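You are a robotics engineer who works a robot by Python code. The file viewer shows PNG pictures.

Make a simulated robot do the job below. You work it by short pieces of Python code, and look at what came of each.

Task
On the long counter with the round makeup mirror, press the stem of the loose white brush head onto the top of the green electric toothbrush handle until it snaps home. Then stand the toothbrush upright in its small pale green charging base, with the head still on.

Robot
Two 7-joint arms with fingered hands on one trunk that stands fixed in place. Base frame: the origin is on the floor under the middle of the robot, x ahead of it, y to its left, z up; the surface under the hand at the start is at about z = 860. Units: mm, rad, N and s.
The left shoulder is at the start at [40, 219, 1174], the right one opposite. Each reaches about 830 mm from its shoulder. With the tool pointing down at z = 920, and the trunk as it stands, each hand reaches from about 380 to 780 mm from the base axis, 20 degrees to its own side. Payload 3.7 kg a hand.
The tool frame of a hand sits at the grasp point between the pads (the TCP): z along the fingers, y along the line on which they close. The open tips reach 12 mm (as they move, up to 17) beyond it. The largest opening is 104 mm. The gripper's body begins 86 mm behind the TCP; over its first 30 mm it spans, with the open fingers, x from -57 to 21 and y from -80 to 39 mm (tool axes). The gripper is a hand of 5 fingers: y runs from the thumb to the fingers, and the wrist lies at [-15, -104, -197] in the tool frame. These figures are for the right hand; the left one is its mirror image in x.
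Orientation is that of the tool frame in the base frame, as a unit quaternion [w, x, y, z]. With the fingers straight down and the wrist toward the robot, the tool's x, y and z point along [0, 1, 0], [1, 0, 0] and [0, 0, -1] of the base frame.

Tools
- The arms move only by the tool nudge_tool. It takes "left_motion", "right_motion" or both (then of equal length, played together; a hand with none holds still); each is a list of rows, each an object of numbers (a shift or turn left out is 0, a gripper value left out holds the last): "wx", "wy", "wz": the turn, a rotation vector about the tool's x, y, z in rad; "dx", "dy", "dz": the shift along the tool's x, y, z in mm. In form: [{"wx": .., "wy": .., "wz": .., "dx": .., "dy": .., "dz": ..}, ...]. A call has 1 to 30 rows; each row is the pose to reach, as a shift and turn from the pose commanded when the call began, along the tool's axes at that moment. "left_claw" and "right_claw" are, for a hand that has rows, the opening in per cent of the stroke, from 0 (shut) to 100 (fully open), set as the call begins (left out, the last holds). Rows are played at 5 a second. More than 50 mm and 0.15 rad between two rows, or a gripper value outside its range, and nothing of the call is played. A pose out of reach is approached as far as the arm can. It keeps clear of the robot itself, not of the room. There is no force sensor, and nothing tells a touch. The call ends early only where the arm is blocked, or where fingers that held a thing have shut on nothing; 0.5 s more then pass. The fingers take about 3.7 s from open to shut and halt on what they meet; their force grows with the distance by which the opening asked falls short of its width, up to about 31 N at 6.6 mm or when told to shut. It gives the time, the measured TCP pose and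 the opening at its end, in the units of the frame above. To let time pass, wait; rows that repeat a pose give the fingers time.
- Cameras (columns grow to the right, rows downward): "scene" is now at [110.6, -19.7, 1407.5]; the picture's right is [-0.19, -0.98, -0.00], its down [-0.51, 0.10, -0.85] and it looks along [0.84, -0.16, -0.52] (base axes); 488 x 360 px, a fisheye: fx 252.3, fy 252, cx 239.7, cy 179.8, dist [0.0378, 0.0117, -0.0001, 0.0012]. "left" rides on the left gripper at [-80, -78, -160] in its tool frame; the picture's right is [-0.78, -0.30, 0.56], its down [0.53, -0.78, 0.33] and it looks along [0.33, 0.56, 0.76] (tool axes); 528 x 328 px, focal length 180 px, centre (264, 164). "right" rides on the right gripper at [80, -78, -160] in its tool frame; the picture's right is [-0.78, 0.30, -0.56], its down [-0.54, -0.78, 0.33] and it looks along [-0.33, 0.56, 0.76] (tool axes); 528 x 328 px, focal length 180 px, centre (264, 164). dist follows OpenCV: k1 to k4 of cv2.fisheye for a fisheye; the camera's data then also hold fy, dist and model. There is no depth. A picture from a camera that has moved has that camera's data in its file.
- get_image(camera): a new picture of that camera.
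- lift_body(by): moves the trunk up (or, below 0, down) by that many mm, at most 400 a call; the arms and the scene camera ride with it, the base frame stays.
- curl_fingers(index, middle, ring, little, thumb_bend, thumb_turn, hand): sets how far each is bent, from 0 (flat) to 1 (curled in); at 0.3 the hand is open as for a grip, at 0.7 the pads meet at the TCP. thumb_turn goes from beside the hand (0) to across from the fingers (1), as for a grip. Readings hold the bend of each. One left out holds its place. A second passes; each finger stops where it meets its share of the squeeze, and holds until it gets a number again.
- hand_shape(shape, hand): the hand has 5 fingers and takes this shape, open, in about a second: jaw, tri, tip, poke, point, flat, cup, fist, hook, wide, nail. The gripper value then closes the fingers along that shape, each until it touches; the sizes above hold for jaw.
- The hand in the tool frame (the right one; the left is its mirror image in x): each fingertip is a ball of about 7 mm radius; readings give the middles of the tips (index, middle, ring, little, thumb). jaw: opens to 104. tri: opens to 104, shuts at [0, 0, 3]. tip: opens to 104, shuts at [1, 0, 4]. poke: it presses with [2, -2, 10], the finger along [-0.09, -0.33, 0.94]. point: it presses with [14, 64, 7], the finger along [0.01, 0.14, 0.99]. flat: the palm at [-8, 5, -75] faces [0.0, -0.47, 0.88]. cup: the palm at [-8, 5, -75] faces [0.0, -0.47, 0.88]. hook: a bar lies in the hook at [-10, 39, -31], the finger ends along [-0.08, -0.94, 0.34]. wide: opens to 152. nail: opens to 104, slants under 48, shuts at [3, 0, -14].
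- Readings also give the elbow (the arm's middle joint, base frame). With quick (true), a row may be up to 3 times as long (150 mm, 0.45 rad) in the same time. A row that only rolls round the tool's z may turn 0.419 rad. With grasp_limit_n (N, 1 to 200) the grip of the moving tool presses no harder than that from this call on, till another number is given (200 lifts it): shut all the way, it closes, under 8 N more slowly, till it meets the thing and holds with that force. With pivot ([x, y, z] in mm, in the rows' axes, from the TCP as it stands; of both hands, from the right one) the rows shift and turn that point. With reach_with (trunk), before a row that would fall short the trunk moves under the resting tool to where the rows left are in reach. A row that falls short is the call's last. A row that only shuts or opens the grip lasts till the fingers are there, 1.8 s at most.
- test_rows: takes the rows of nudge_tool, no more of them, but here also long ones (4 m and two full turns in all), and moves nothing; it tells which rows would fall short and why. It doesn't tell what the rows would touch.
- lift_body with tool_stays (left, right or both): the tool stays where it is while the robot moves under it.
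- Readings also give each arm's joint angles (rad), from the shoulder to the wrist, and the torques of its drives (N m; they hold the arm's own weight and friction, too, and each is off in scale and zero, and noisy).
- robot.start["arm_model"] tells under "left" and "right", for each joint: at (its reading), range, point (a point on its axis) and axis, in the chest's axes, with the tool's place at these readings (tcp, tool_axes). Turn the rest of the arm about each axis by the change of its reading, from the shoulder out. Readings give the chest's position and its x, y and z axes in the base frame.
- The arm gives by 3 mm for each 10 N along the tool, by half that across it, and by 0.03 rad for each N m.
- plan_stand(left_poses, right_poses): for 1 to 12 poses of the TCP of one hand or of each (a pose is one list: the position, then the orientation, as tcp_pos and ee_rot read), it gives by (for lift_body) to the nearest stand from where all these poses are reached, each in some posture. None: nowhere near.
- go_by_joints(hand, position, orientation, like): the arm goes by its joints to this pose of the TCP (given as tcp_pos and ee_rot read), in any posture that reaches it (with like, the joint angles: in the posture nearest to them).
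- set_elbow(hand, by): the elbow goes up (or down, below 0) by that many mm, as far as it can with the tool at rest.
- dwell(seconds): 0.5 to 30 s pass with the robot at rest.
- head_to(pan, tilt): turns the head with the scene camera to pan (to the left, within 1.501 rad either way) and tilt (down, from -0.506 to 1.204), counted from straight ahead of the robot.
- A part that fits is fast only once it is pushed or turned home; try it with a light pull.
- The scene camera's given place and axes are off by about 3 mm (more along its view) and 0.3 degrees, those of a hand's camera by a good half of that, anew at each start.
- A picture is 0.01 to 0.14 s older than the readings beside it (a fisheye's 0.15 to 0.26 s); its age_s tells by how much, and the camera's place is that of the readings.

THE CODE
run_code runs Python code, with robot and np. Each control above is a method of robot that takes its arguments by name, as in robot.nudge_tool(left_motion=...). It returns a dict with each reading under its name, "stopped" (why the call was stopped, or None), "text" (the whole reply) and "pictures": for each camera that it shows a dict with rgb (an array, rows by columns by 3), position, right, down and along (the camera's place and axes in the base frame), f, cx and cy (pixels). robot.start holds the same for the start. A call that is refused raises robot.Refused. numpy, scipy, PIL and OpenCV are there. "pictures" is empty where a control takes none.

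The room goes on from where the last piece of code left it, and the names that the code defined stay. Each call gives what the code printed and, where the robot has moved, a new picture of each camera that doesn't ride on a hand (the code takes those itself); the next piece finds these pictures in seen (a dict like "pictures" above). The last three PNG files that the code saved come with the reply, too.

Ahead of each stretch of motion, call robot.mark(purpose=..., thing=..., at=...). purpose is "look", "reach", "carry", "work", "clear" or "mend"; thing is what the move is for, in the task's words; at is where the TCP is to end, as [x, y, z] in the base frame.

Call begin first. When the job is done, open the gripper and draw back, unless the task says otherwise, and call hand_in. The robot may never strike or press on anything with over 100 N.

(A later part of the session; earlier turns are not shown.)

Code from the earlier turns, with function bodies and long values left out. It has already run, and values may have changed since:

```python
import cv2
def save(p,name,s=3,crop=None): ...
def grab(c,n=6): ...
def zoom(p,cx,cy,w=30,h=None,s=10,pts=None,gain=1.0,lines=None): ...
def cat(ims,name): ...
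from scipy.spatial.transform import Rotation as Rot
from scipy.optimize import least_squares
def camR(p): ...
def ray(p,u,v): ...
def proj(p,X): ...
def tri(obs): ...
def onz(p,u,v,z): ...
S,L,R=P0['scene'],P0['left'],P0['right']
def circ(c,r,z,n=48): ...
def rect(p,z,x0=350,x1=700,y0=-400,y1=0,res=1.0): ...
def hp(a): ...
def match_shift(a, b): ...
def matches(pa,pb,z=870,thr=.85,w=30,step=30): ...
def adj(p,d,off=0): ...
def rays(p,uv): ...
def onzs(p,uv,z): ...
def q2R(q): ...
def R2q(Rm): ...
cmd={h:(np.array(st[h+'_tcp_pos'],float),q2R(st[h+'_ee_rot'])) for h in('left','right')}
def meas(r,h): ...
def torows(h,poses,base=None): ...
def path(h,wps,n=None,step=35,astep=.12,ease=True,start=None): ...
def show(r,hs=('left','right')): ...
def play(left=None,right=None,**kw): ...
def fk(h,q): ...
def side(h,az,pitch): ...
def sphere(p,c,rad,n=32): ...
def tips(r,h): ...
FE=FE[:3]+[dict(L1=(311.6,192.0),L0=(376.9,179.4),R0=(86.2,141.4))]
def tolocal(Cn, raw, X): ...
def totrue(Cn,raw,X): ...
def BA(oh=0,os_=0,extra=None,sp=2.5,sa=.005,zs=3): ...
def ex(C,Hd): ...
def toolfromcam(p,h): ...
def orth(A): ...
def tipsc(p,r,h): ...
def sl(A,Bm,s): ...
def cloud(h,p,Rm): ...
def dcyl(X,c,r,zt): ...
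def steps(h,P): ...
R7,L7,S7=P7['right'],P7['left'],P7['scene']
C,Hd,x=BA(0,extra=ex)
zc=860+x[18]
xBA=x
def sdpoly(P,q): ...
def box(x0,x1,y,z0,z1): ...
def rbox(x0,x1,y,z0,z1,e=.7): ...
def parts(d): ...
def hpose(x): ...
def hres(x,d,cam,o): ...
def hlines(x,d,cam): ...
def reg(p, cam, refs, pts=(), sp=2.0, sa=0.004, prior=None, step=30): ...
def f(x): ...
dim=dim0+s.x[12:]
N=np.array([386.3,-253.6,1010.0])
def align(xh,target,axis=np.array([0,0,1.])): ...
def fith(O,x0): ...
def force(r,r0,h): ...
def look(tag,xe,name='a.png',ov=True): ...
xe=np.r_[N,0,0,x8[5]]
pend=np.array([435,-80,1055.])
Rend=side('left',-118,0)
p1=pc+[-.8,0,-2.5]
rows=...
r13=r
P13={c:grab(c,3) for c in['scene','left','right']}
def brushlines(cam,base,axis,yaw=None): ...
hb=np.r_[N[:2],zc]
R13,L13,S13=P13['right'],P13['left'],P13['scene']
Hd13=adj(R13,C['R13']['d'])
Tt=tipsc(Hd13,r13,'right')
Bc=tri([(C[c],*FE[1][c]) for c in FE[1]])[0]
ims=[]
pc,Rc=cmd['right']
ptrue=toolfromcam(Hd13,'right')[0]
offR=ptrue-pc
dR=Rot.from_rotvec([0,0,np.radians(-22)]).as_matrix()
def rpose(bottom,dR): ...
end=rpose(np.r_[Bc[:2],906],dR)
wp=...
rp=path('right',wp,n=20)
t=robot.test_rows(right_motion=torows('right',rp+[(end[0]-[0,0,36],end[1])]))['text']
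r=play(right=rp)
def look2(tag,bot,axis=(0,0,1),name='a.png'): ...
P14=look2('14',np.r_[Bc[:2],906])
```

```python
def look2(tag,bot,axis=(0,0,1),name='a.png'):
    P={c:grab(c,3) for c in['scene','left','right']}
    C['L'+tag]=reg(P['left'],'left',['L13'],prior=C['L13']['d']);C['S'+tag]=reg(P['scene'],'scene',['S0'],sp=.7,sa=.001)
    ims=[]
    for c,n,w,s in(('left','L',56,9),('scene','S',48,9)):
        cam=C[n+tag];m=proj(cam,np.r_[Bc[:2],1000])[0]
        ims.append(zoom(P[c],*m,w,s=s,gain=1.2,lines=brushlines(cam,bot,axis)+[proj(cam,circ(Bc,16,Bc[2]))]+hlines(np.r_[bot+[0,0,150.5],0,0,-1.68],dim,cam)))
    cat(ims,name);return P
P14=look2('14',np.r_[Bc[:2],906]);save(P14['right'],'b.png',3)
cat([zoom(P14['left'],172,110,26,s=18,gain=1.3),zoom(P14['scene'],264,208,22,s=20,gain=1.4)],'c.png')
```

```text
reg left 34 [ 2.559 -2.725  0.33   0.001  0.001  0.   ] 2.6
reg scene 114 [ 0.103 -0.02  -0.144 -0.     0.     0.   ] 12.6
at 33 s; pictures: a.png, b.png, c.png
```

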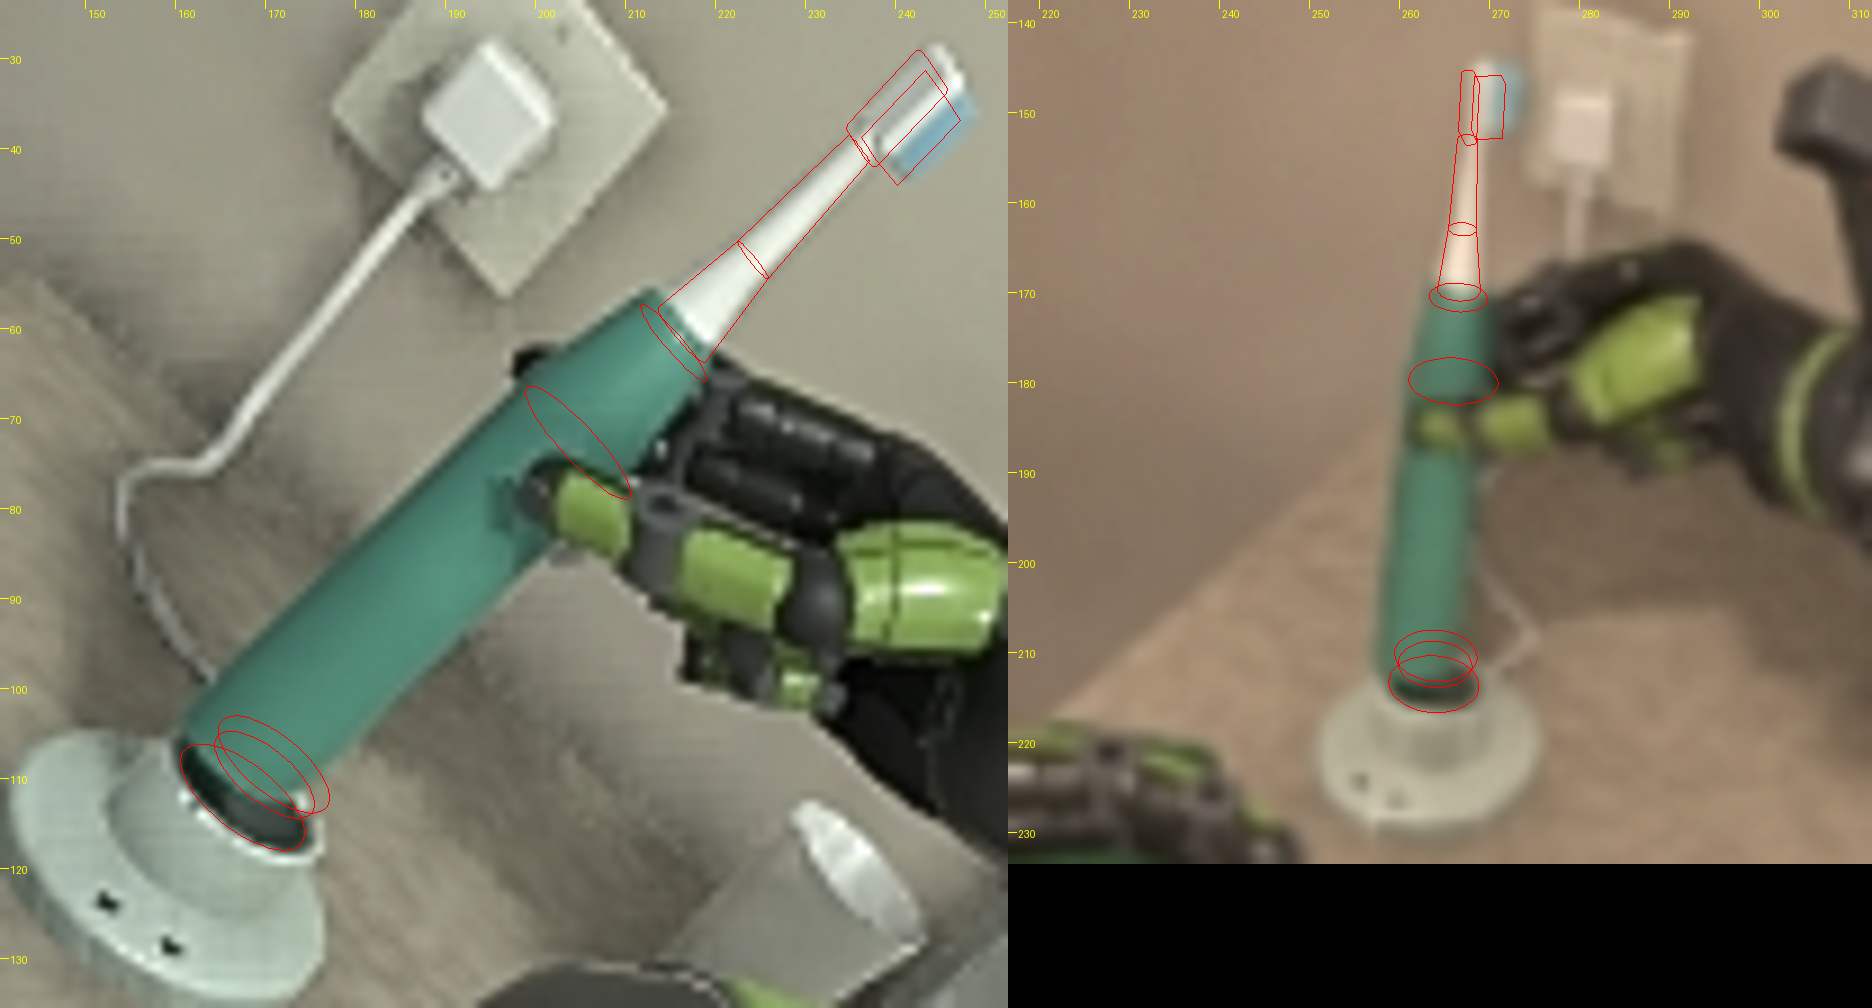

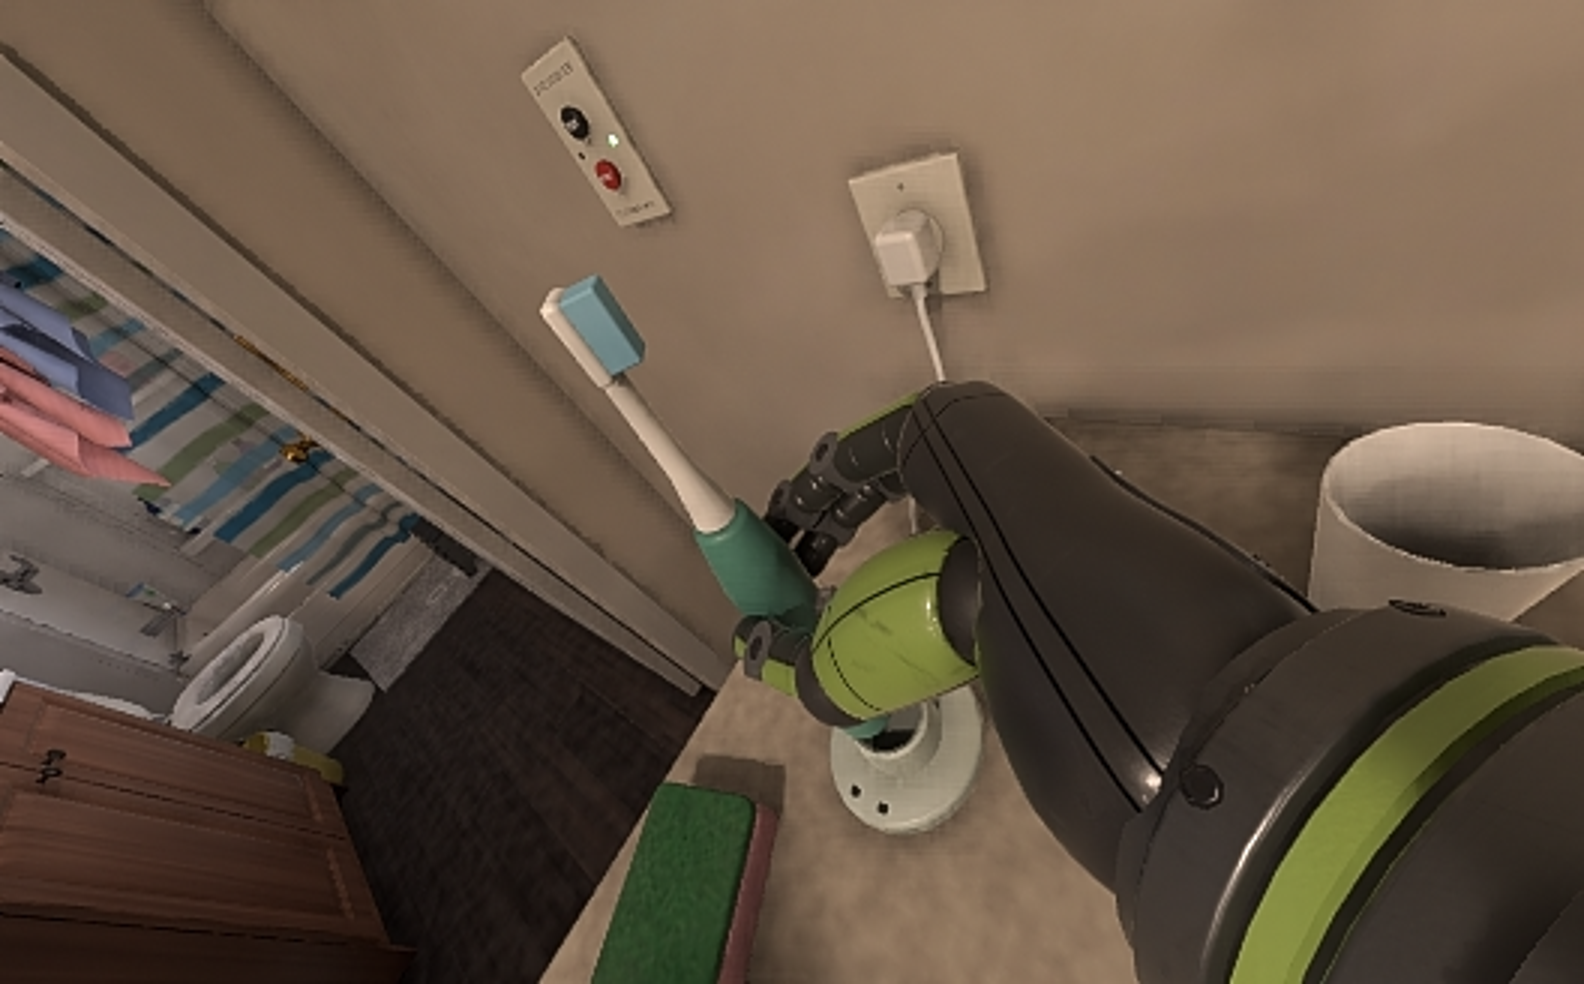

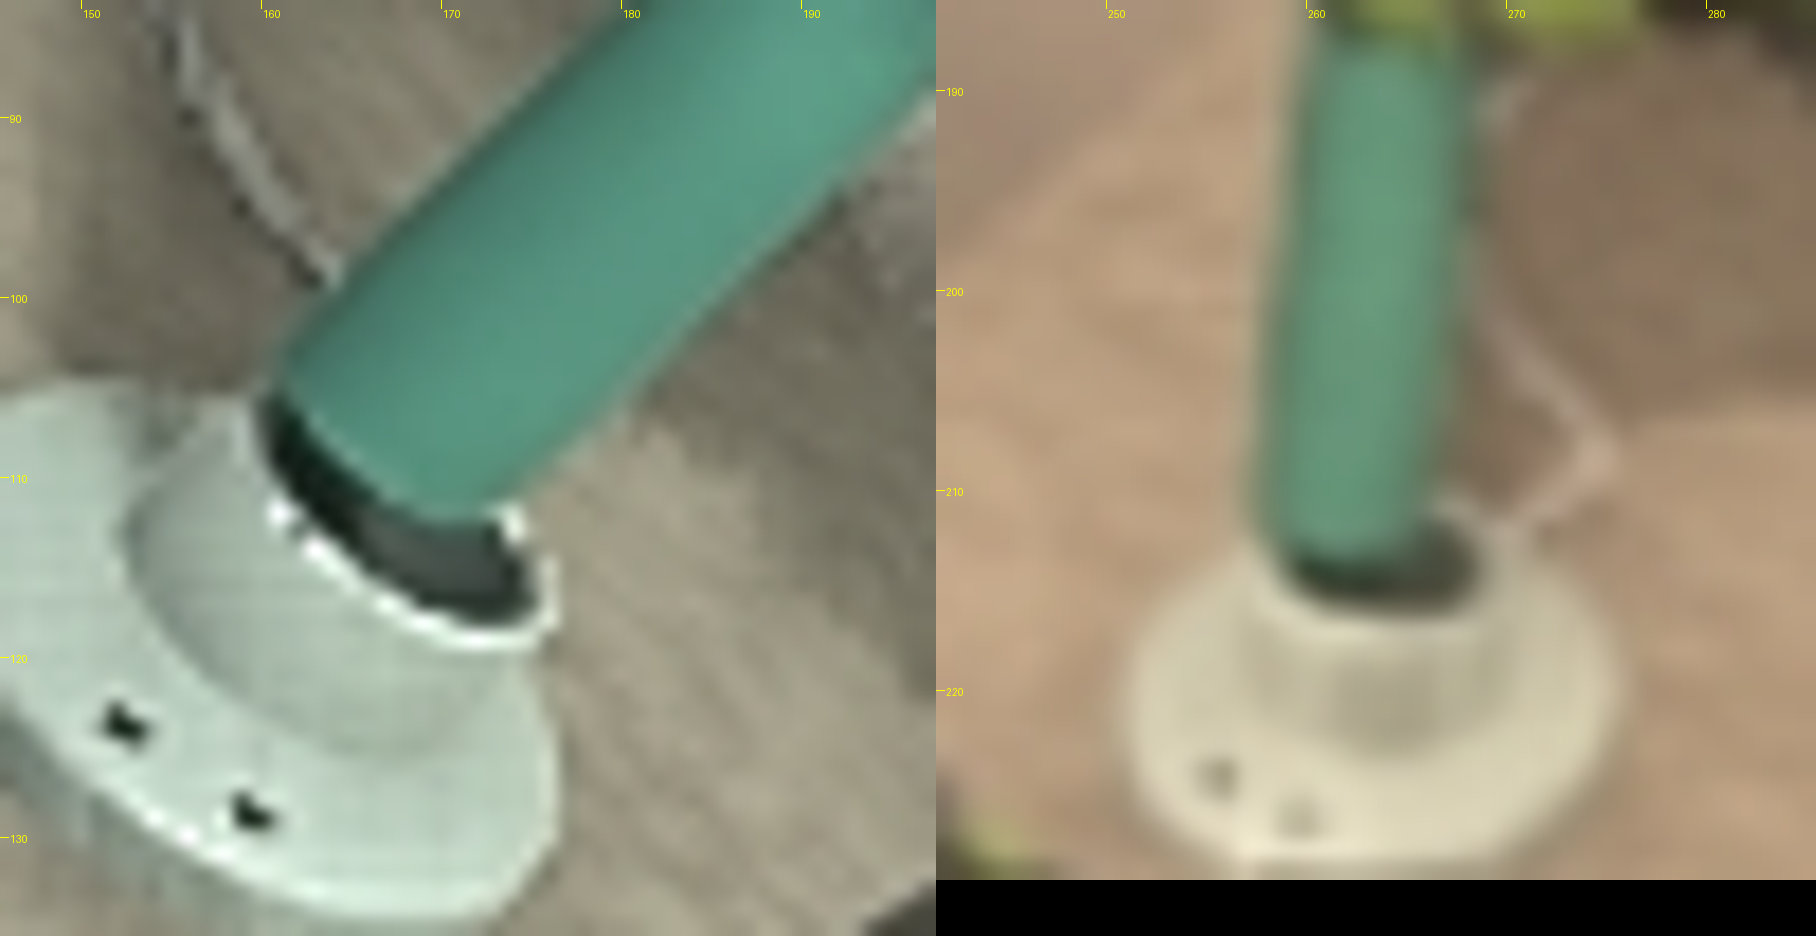

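```python
R14=P14['right']
from scipy.ndimage import map_coordinates
def greenedge(p,box,thr=None):
    a=p['rgbf'];g=(a[...,1]-a[...,0])/(a[...,1]+a[...,0]+10)
    x0,y0,x1,y1=box;sub=g[y0:y1,x0:x1];k=8
    up=cv2.resize(sub.astype(np.float32),None,fx=k,fy=k,interpolation=cv2.INTER_CUBIC)
    if thr is None: thr=(np.percentile(sub,93)+np.percentile(sub,30))/2
    cs,_=cv2.findContours((up>thr).astype(np.uint8),cv2.RETR_EXTERNAL,cv2.CHAIN_APPROX_NONE)
    c=max(cs,key=cv2.contourArea)[::8,0].astype(float);c=(c+.5)/k-.5+[x0,y0]
    return c[(c[:,0]>x0+1)&(c[:,0]<x1-2)&(c[:,1]>y0+1)&(c[:,1]<y1-2)]
def hull3(x,dr=0):
    Rm=Rot.from_rotvec([x[3],x[4],0]).as_matrix()
    return x[:3]+np.concatenate([circ([0,0],r_+dr,z) for r_,z in[(13,0),(14.4,3),(14.4,119),(9.0,149)]])@Rm.T
def edges(P):
    eL=greenedge(P['left'],(145,50,225,130));eS=greenedge(P['scene'],(250,165,280,222))
    return eL,eS
eL,eS=edges(P14)
eL=eL[~((eL[:,0]>195)&(eL[:,1]>66))&~((eL[:,0]<175)&(eL[:,1]>103.5)&(eL[:,1]-eL[:,0]>-62))&(eL[:,0]<212)];eS=eS[(eS[:,1]>189)&(eS[:,1]<210)]
def ff(x,CL,CS,eL,eS,extra):
    Rm=Rot.from_rotvec([x[3],x[4],0]).as_matrix()
    r=[sdpoly(proj(CL,hull3(x)),eL)-x[5],(sdpoly(proj(CS,hull3(x)),eS)-x[6])]
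    for cam,h,uv in extra:r.append(2*(proj(cam,x[:3]+Rm[:,2]*h)[0]-uv))
    return np.concatenate(r)/.25
s=least_squares(ff,np.r_[Bc[:2],906,0,0,0,0],args=(C['L14'],C['S14'],eL,eS,[(C['L14'],150.5,(217.2,60))]),loss='soft_l1');x14=s.x
print(s.cost,x14,x14[:3]-Bc)
cat([zoom(P14['left'],190,85,40,s=11,gain=1.3,pts=eL,lines=[proj(C['L14'],hull3(x14))]),zoom(P14['scene'],264,195,30,s=14,gain=1.4,pts=eS,lines=[proj(C['S14'],hull3(x14))])],'a.png')
q=adj(R14,xBA[12:18])
cat([zoom(R14,300,250,32,s=18,gain=1.4,lines=[proj(q,circ(Bc,16,Bc[2]))])],'b.png')
cat([zoom(R13,215,150,62,s=7,gain=1.2),zoom(R14,215,150,62,s=7,gain=1.4)],'c.png')
```

```text
40.62623995534644 [ 712.558 -204.455  908.212    0.046   -0.017   -0.177   -0.355] [ 4.07   5.908 11.029]
at 33 s; pictures: a.png, b.png, c.png
```

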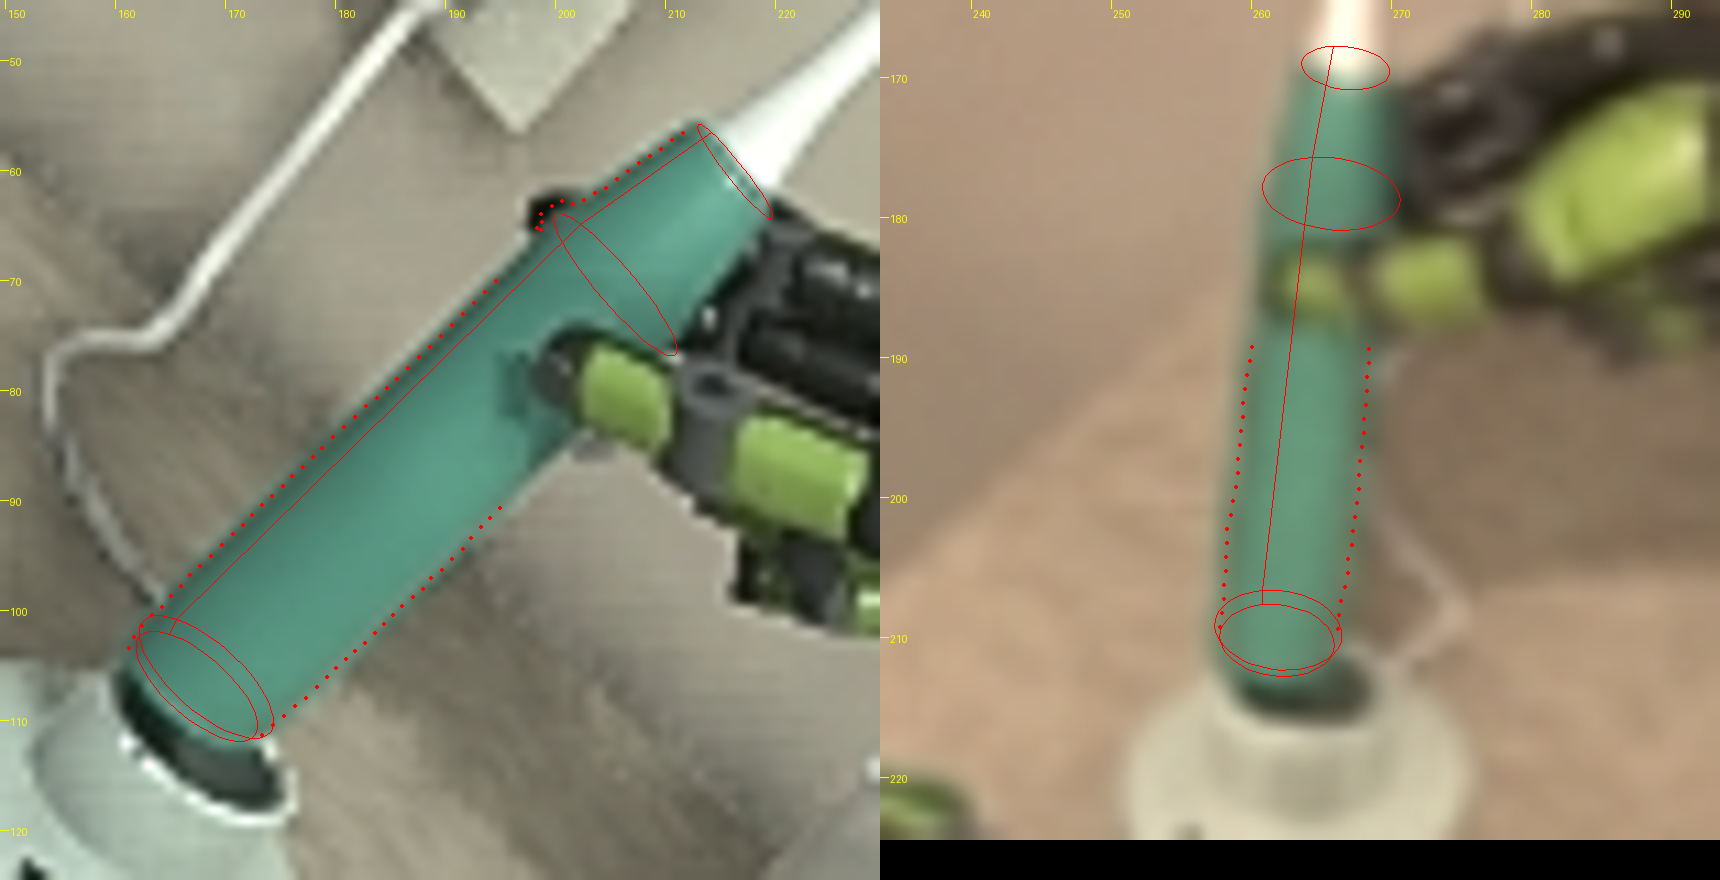

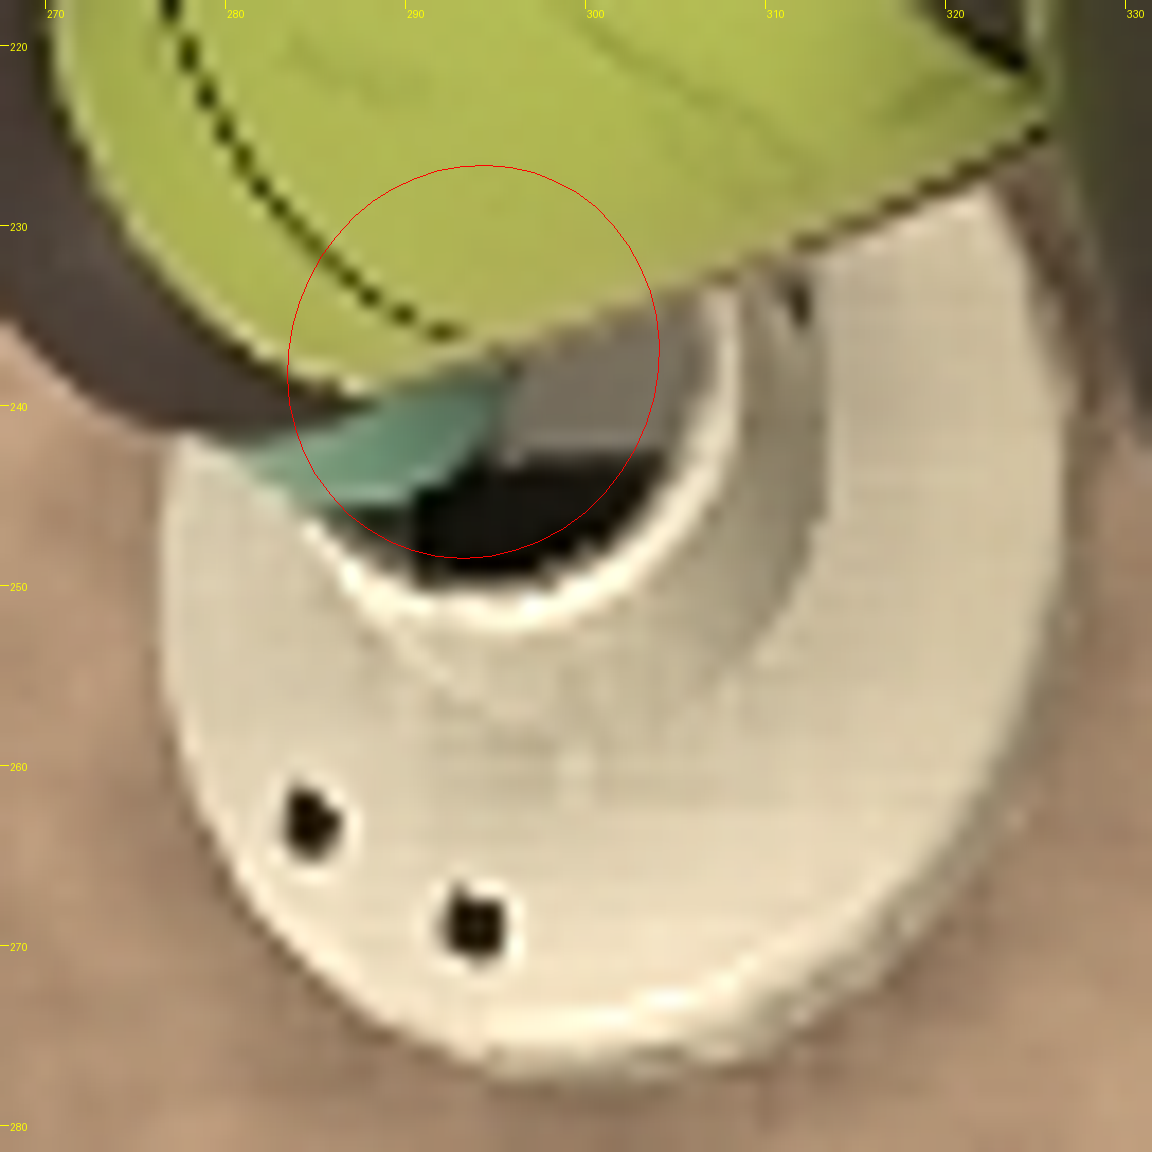

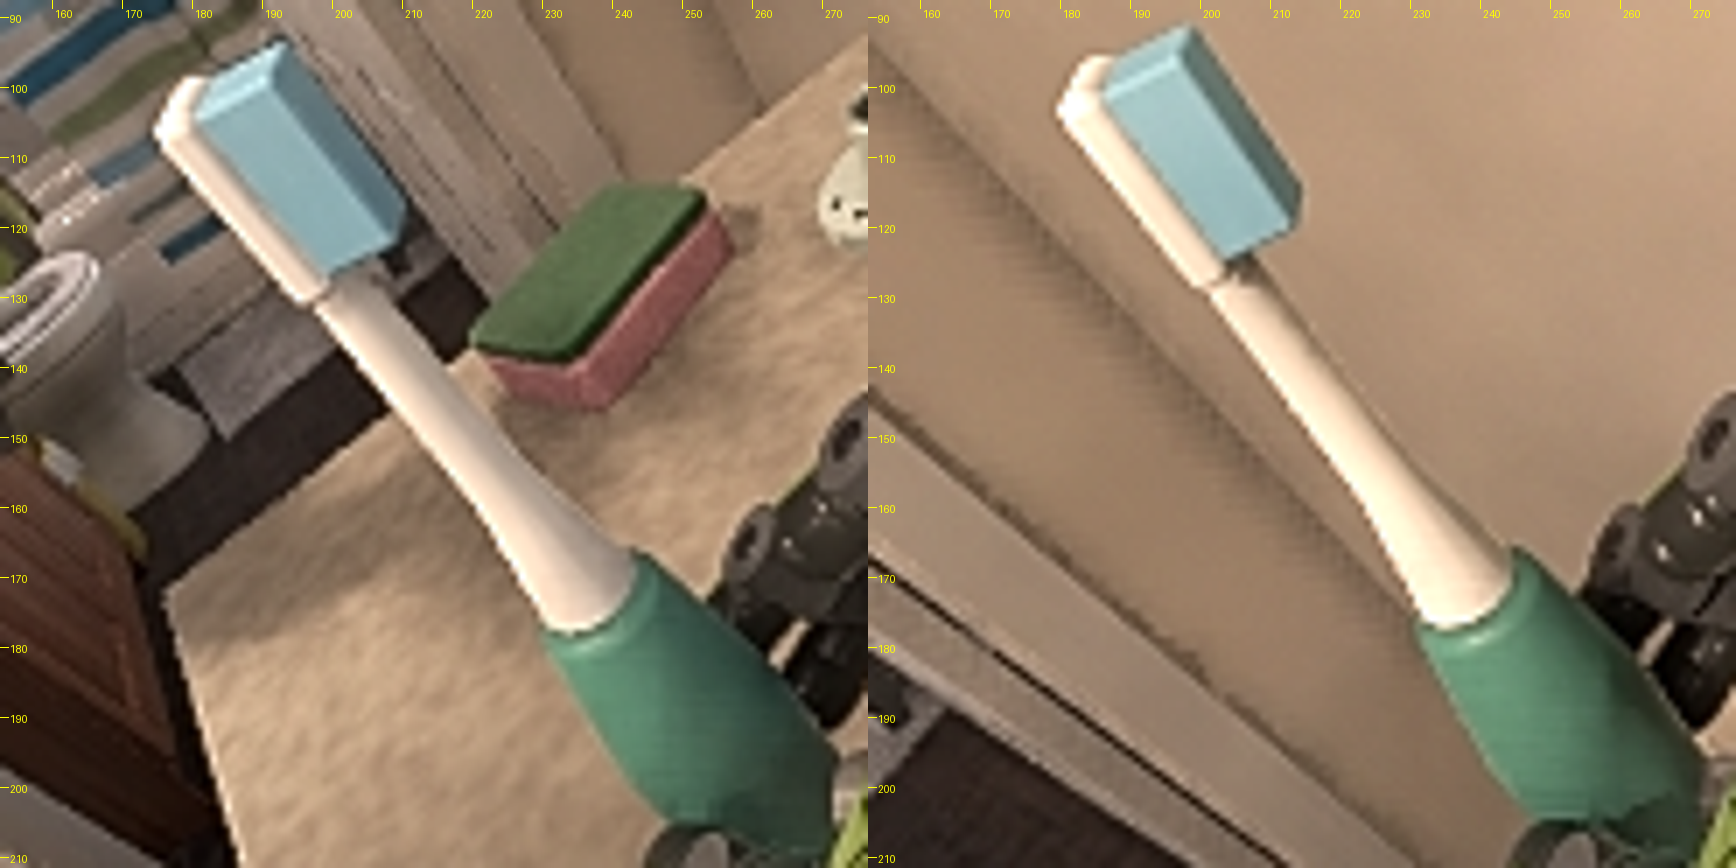

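```python
led1=tri([(C[c],*FE[2][c]) for c in FE[2]]+[(C['L13'],152.1,123.6)]);led2=tri([(C['S0'],259.4,226.6),(C['L0'],344.5,117.2),(C['R0'],162.7,95.1),(C['L7'],136.5,114.5),(C['R7'],275.3,118),(C['R5'],264.1,131.9),(C['L13'],159.4,128.6)]);print(led1,led2)
def regB(p,l1,l2,rim,d0=np.zeros(6)):
    sg=np.array([2.]*3+[.004]*3)
    def f(d):
        q=adj(p,xBA[12:18]+d)
        return np.r_[(proj(q,[led1[0],led2[0]])-[l1,l2]).ravel()/.5,sdpoly(proj(q,circ(Bc,16,Bc[2])),rim)/.3,(d-d0)/sg]
    s=least_squares(f,d0,x_scale=sg);print('regB',s.x,s.fun.round(1));q=adj(p,xBA[12:18]+s.x);q['d']=s.x;return q
C['R14']=regB(R14,(284.8,263.2),(293.9,269),[(287,247.3),(293,250.3),(299,249.3),(303.5,245.3),(306,240),(306.5,235)])
foot=[(281,243),(285,245.6),(290,245.2),(294,242.3),(295.5,239)];footL=[(163,107.7),(166,110.6),(170,112.5)]
eR=greenedge(R14,(222,160,275,212));eR=eR[((eR[:,0]<243)&(eR[:,1]>181)&(eR[:,1]<198))|((eR[:,0]>246)&(eR[:,0]<253)&(eR[:,1]<180))]
def f(x): return np.r_[ff(x,C['L14'],C['S14'],eL[::3],eS[::3],[(C['L14'],150.5,(217.2,60))]),sdpoly(proj(C['R14'],hull3(x)),foot)/.25,sdpoly(proj(C['L14'],hull3(x)),footL)/.25,sdpoly(proj(C['R14'],hull3(x)),eR[::4])/1.]
s=least_squares(f,x14,loss='soft_l1');x14=s.x;print(s.cost,x14,x14[:3]-Bc,sdpoly(proj(C['R14'],hull3(x14)),foot),sdpoly(proj(C['L14'],hull3(x14)),footL),sdpoly(proj(C['R14'],hull3(x14)),eR[::4]))
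```

```text
(array([ 688.514, -178.864,  873.291]), [[0.12, 0.38], [-0.24, 0.13], [0.11, 0.02], [0.03, -0.05], [0.0, -0.34], [0.07, -0.35], [0.14, 0.07], [0.22, 0.12]]) (array([ 676.854, -190.043,  873.16 ]), [[0.06, 0.04], [-0.03, 0.21], [0.09, -0.01], [-0.19, -0.19], [-0.18, -0.01], [0.24, -0.28], [0.07, 0.24]])
regB [-1.74  -1.416  1.659 -0.    -0.002 -0.001] [ 0.4  2.1  0.2  2.5  3.3  1.7  0.3 -0.9  0.5  3.5 -0.9 -0.7  0.8 -0.1
 -0.6 -0.2]
25.601335056047265 [ 711.322 -203.182  907.38     0.051   -0.011   -0.2     -0.395] [ 2.834  7.181 10.197] [-0.092  0.389  0.263 -0.093 -0.721] [0.209 0.251 0.144] [ 0.507  0.171  0.06  -0.164 -0.443 -1.023 -0.705]
at 33 s; pictures: none, as the robot has not moved
```

```python
def ralign(x,target,q):
    a=Rot.from_rotvec([x[3],x[4],0]).as_matrix().T
    pc,Rc=cmd['right'];pt=toolfromcam(q,'right')[0]
    return target+a@(pt-x[:3])-(pt-pc),a@Rc
xx=x14.copy();xx[:2]=Bc[:2]+[3.1,6.8]
tg=ralign(xx,Bc+[0,0,3],adj(R14,C['R14']['d']));print(tg[0]-cmd['right'][0])
pc,Rc=cmd['right']
r=play(right=[(pc+(tg[0]-pc)*np.array([s,s,sz]),sl(Rc,tg[1],s)) for s,sz in[(.3,.15),(.7,.45),(.95,.8),(1,1)]]);r15=r
P15=look2('15',Bc+[0,0,3]);R15=P15['right']
q=adj(R15,xBA[12:18]+C['R14']['d']);xe2=np.r_[Bc+[0,0,3],0,0,0,0]
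cat([zoom(R15,303,248,26,s=18,gain=1.4),zoom(P15['left'],170,110,20,s=18,gain=1.3,lines=[proj(C['L15'],hull3(xe2)[:96])])],'b.png')
```

```text
[-1.888 -1.246 -6.964]
t 33.9 stopped None
right tcp [ 704.  -213.7 1008.3] err [-0.9  2.7  1.8] [ 0.001 -0.004  0.004] gap 19.7 
  bend [0.62, 0.62, 1.0, 1.0, 0.61, 1.0] tips [[8.8, 17.0, 4.2], [-8.9, 17.0, 3.7], [-24.9, -5.0, -66.3], [-36.2, -5.3, -70.6], [1.5, -18.5, 3.6]] 
  q [1.497, 0.846, -1.719, 1.377, -2.354, 0.279, -1.091] tau [17.89, 1.01, 7.06, 0.53, -0.34, -1.18, 0.01] elbow [263.2, -442.9, 1157.5]
reg left 36 [ 2.488 -2.652  0.323  0.002  0.001 -0.   ] 3.5
reg scene 111 [ 0.045 -0.213 -0.202 -0.    -0.     0.   ] 11.4
at 34 s; pictures: scene, a.png, b.png
```

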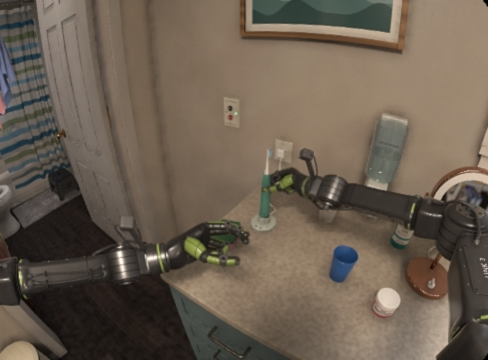

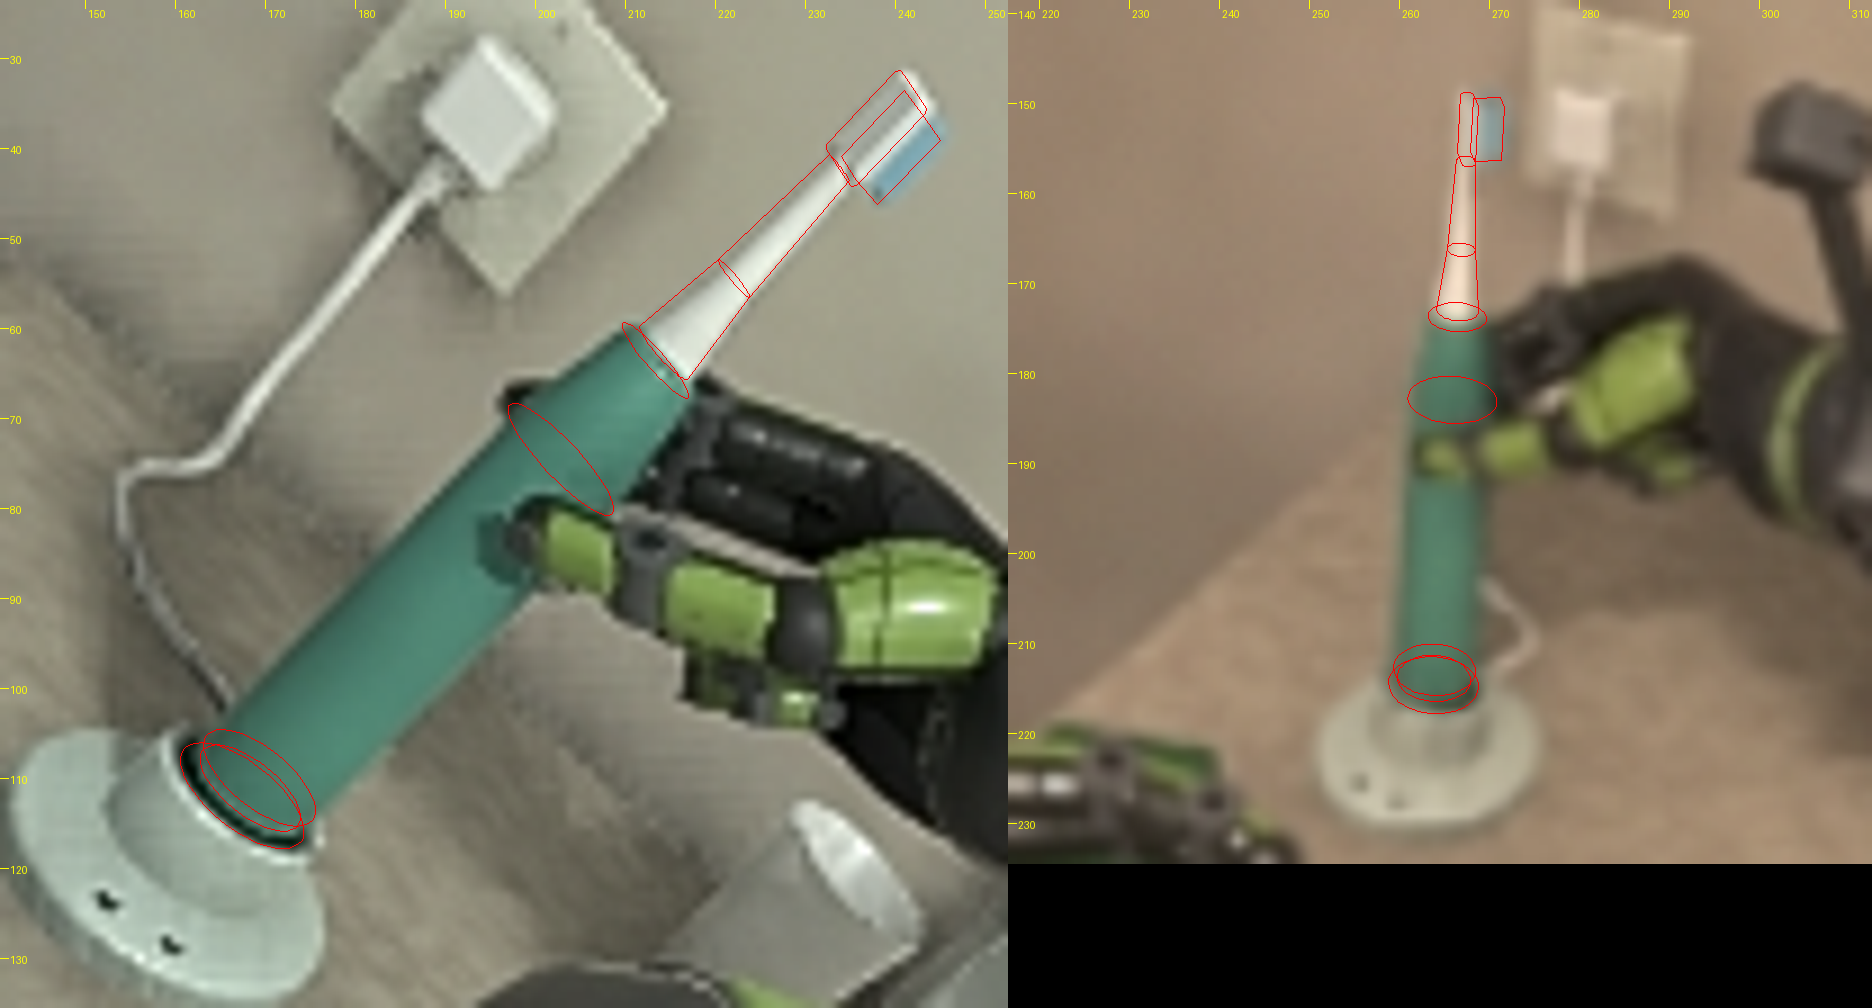

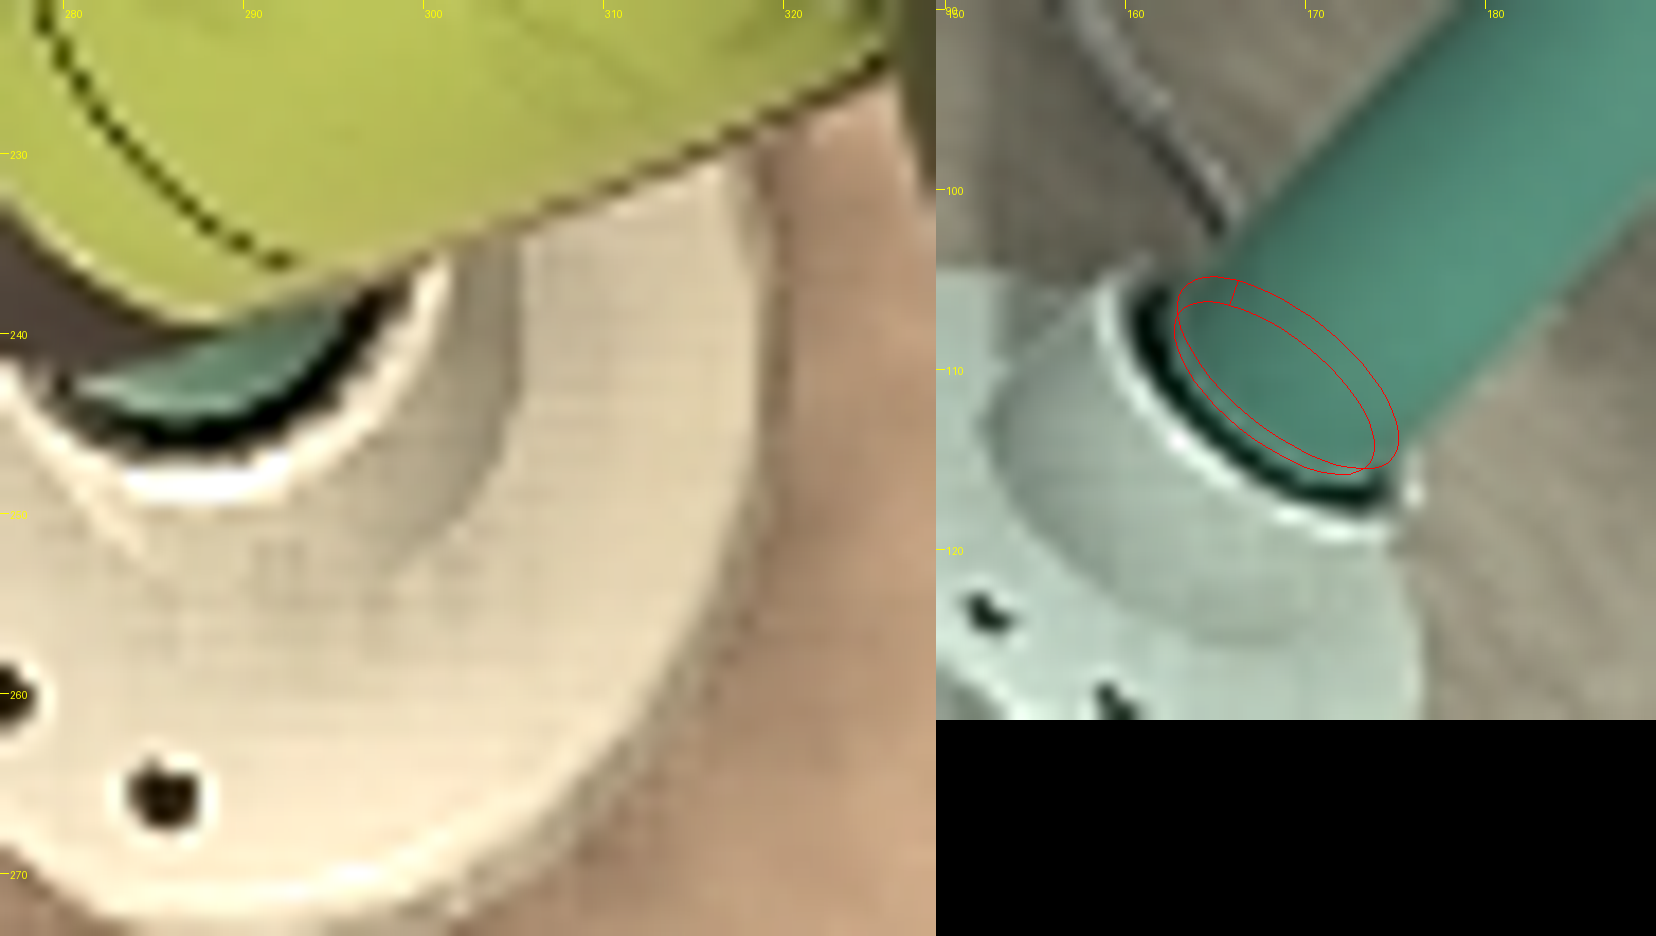

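```python
pc,Rc=cmd['right']
robot.mark(purpose='carry',thing='toothbrush',at=(pc+[0,0,-27]).tolist())
r=play(right=[(pc+[.4,.2,-dz],Rc) for dz in(2.5,7,13,19,24,27,28.5)]);r16=r
print('F right',force(r16,r15,'right'))
P16=look2('16',np.r_[Bc[:2],872.7]);R16=P16['right']
cat([zoom(R16,290,240,32,s=14,gain=1.3),zoom(R15,215,150,62,s=4,gain=1.3),zoom(R16,215,150,62,s=4,gain=1.3)],'b.png')
```

```text
t 35.5 stopped None
right tcp [ 705.7 -214.8  985.9] err [0.4 1.4 7.9] [ 0.006 -0.014  0.001] gap 19.7 
  bend [0.62, 0.62, 1.0, 1.0, 0.61, 1.0] tips [[8.8, 17.0, 4.2], [-8.9, 17.0, 3.7], [-24.9, -5.0, -66.3], [-36.2, -5.3, -70.6], [1.7, -19.4, 2.7]] 
  q [1.405, 0.833, -1.653, 1.344, -2.44, 0.257, -1.063] tau [12.35, 0.45, 2.78, 0.73, -0.12, 0.07, -0.44] elbow [264.5, -439.7, 1137.2]
F right [ 1.579 -0.3    8.983]
reg left 34 [ 3.206 -2.263 -1.26   0.001 -0.     0.001] 3.1
reg scene 99 [ 0.008 -0.011 -0.208  0.    -0.     0.   ] 7.3
at 35 s; pictures: scene, a.png, b.png
```

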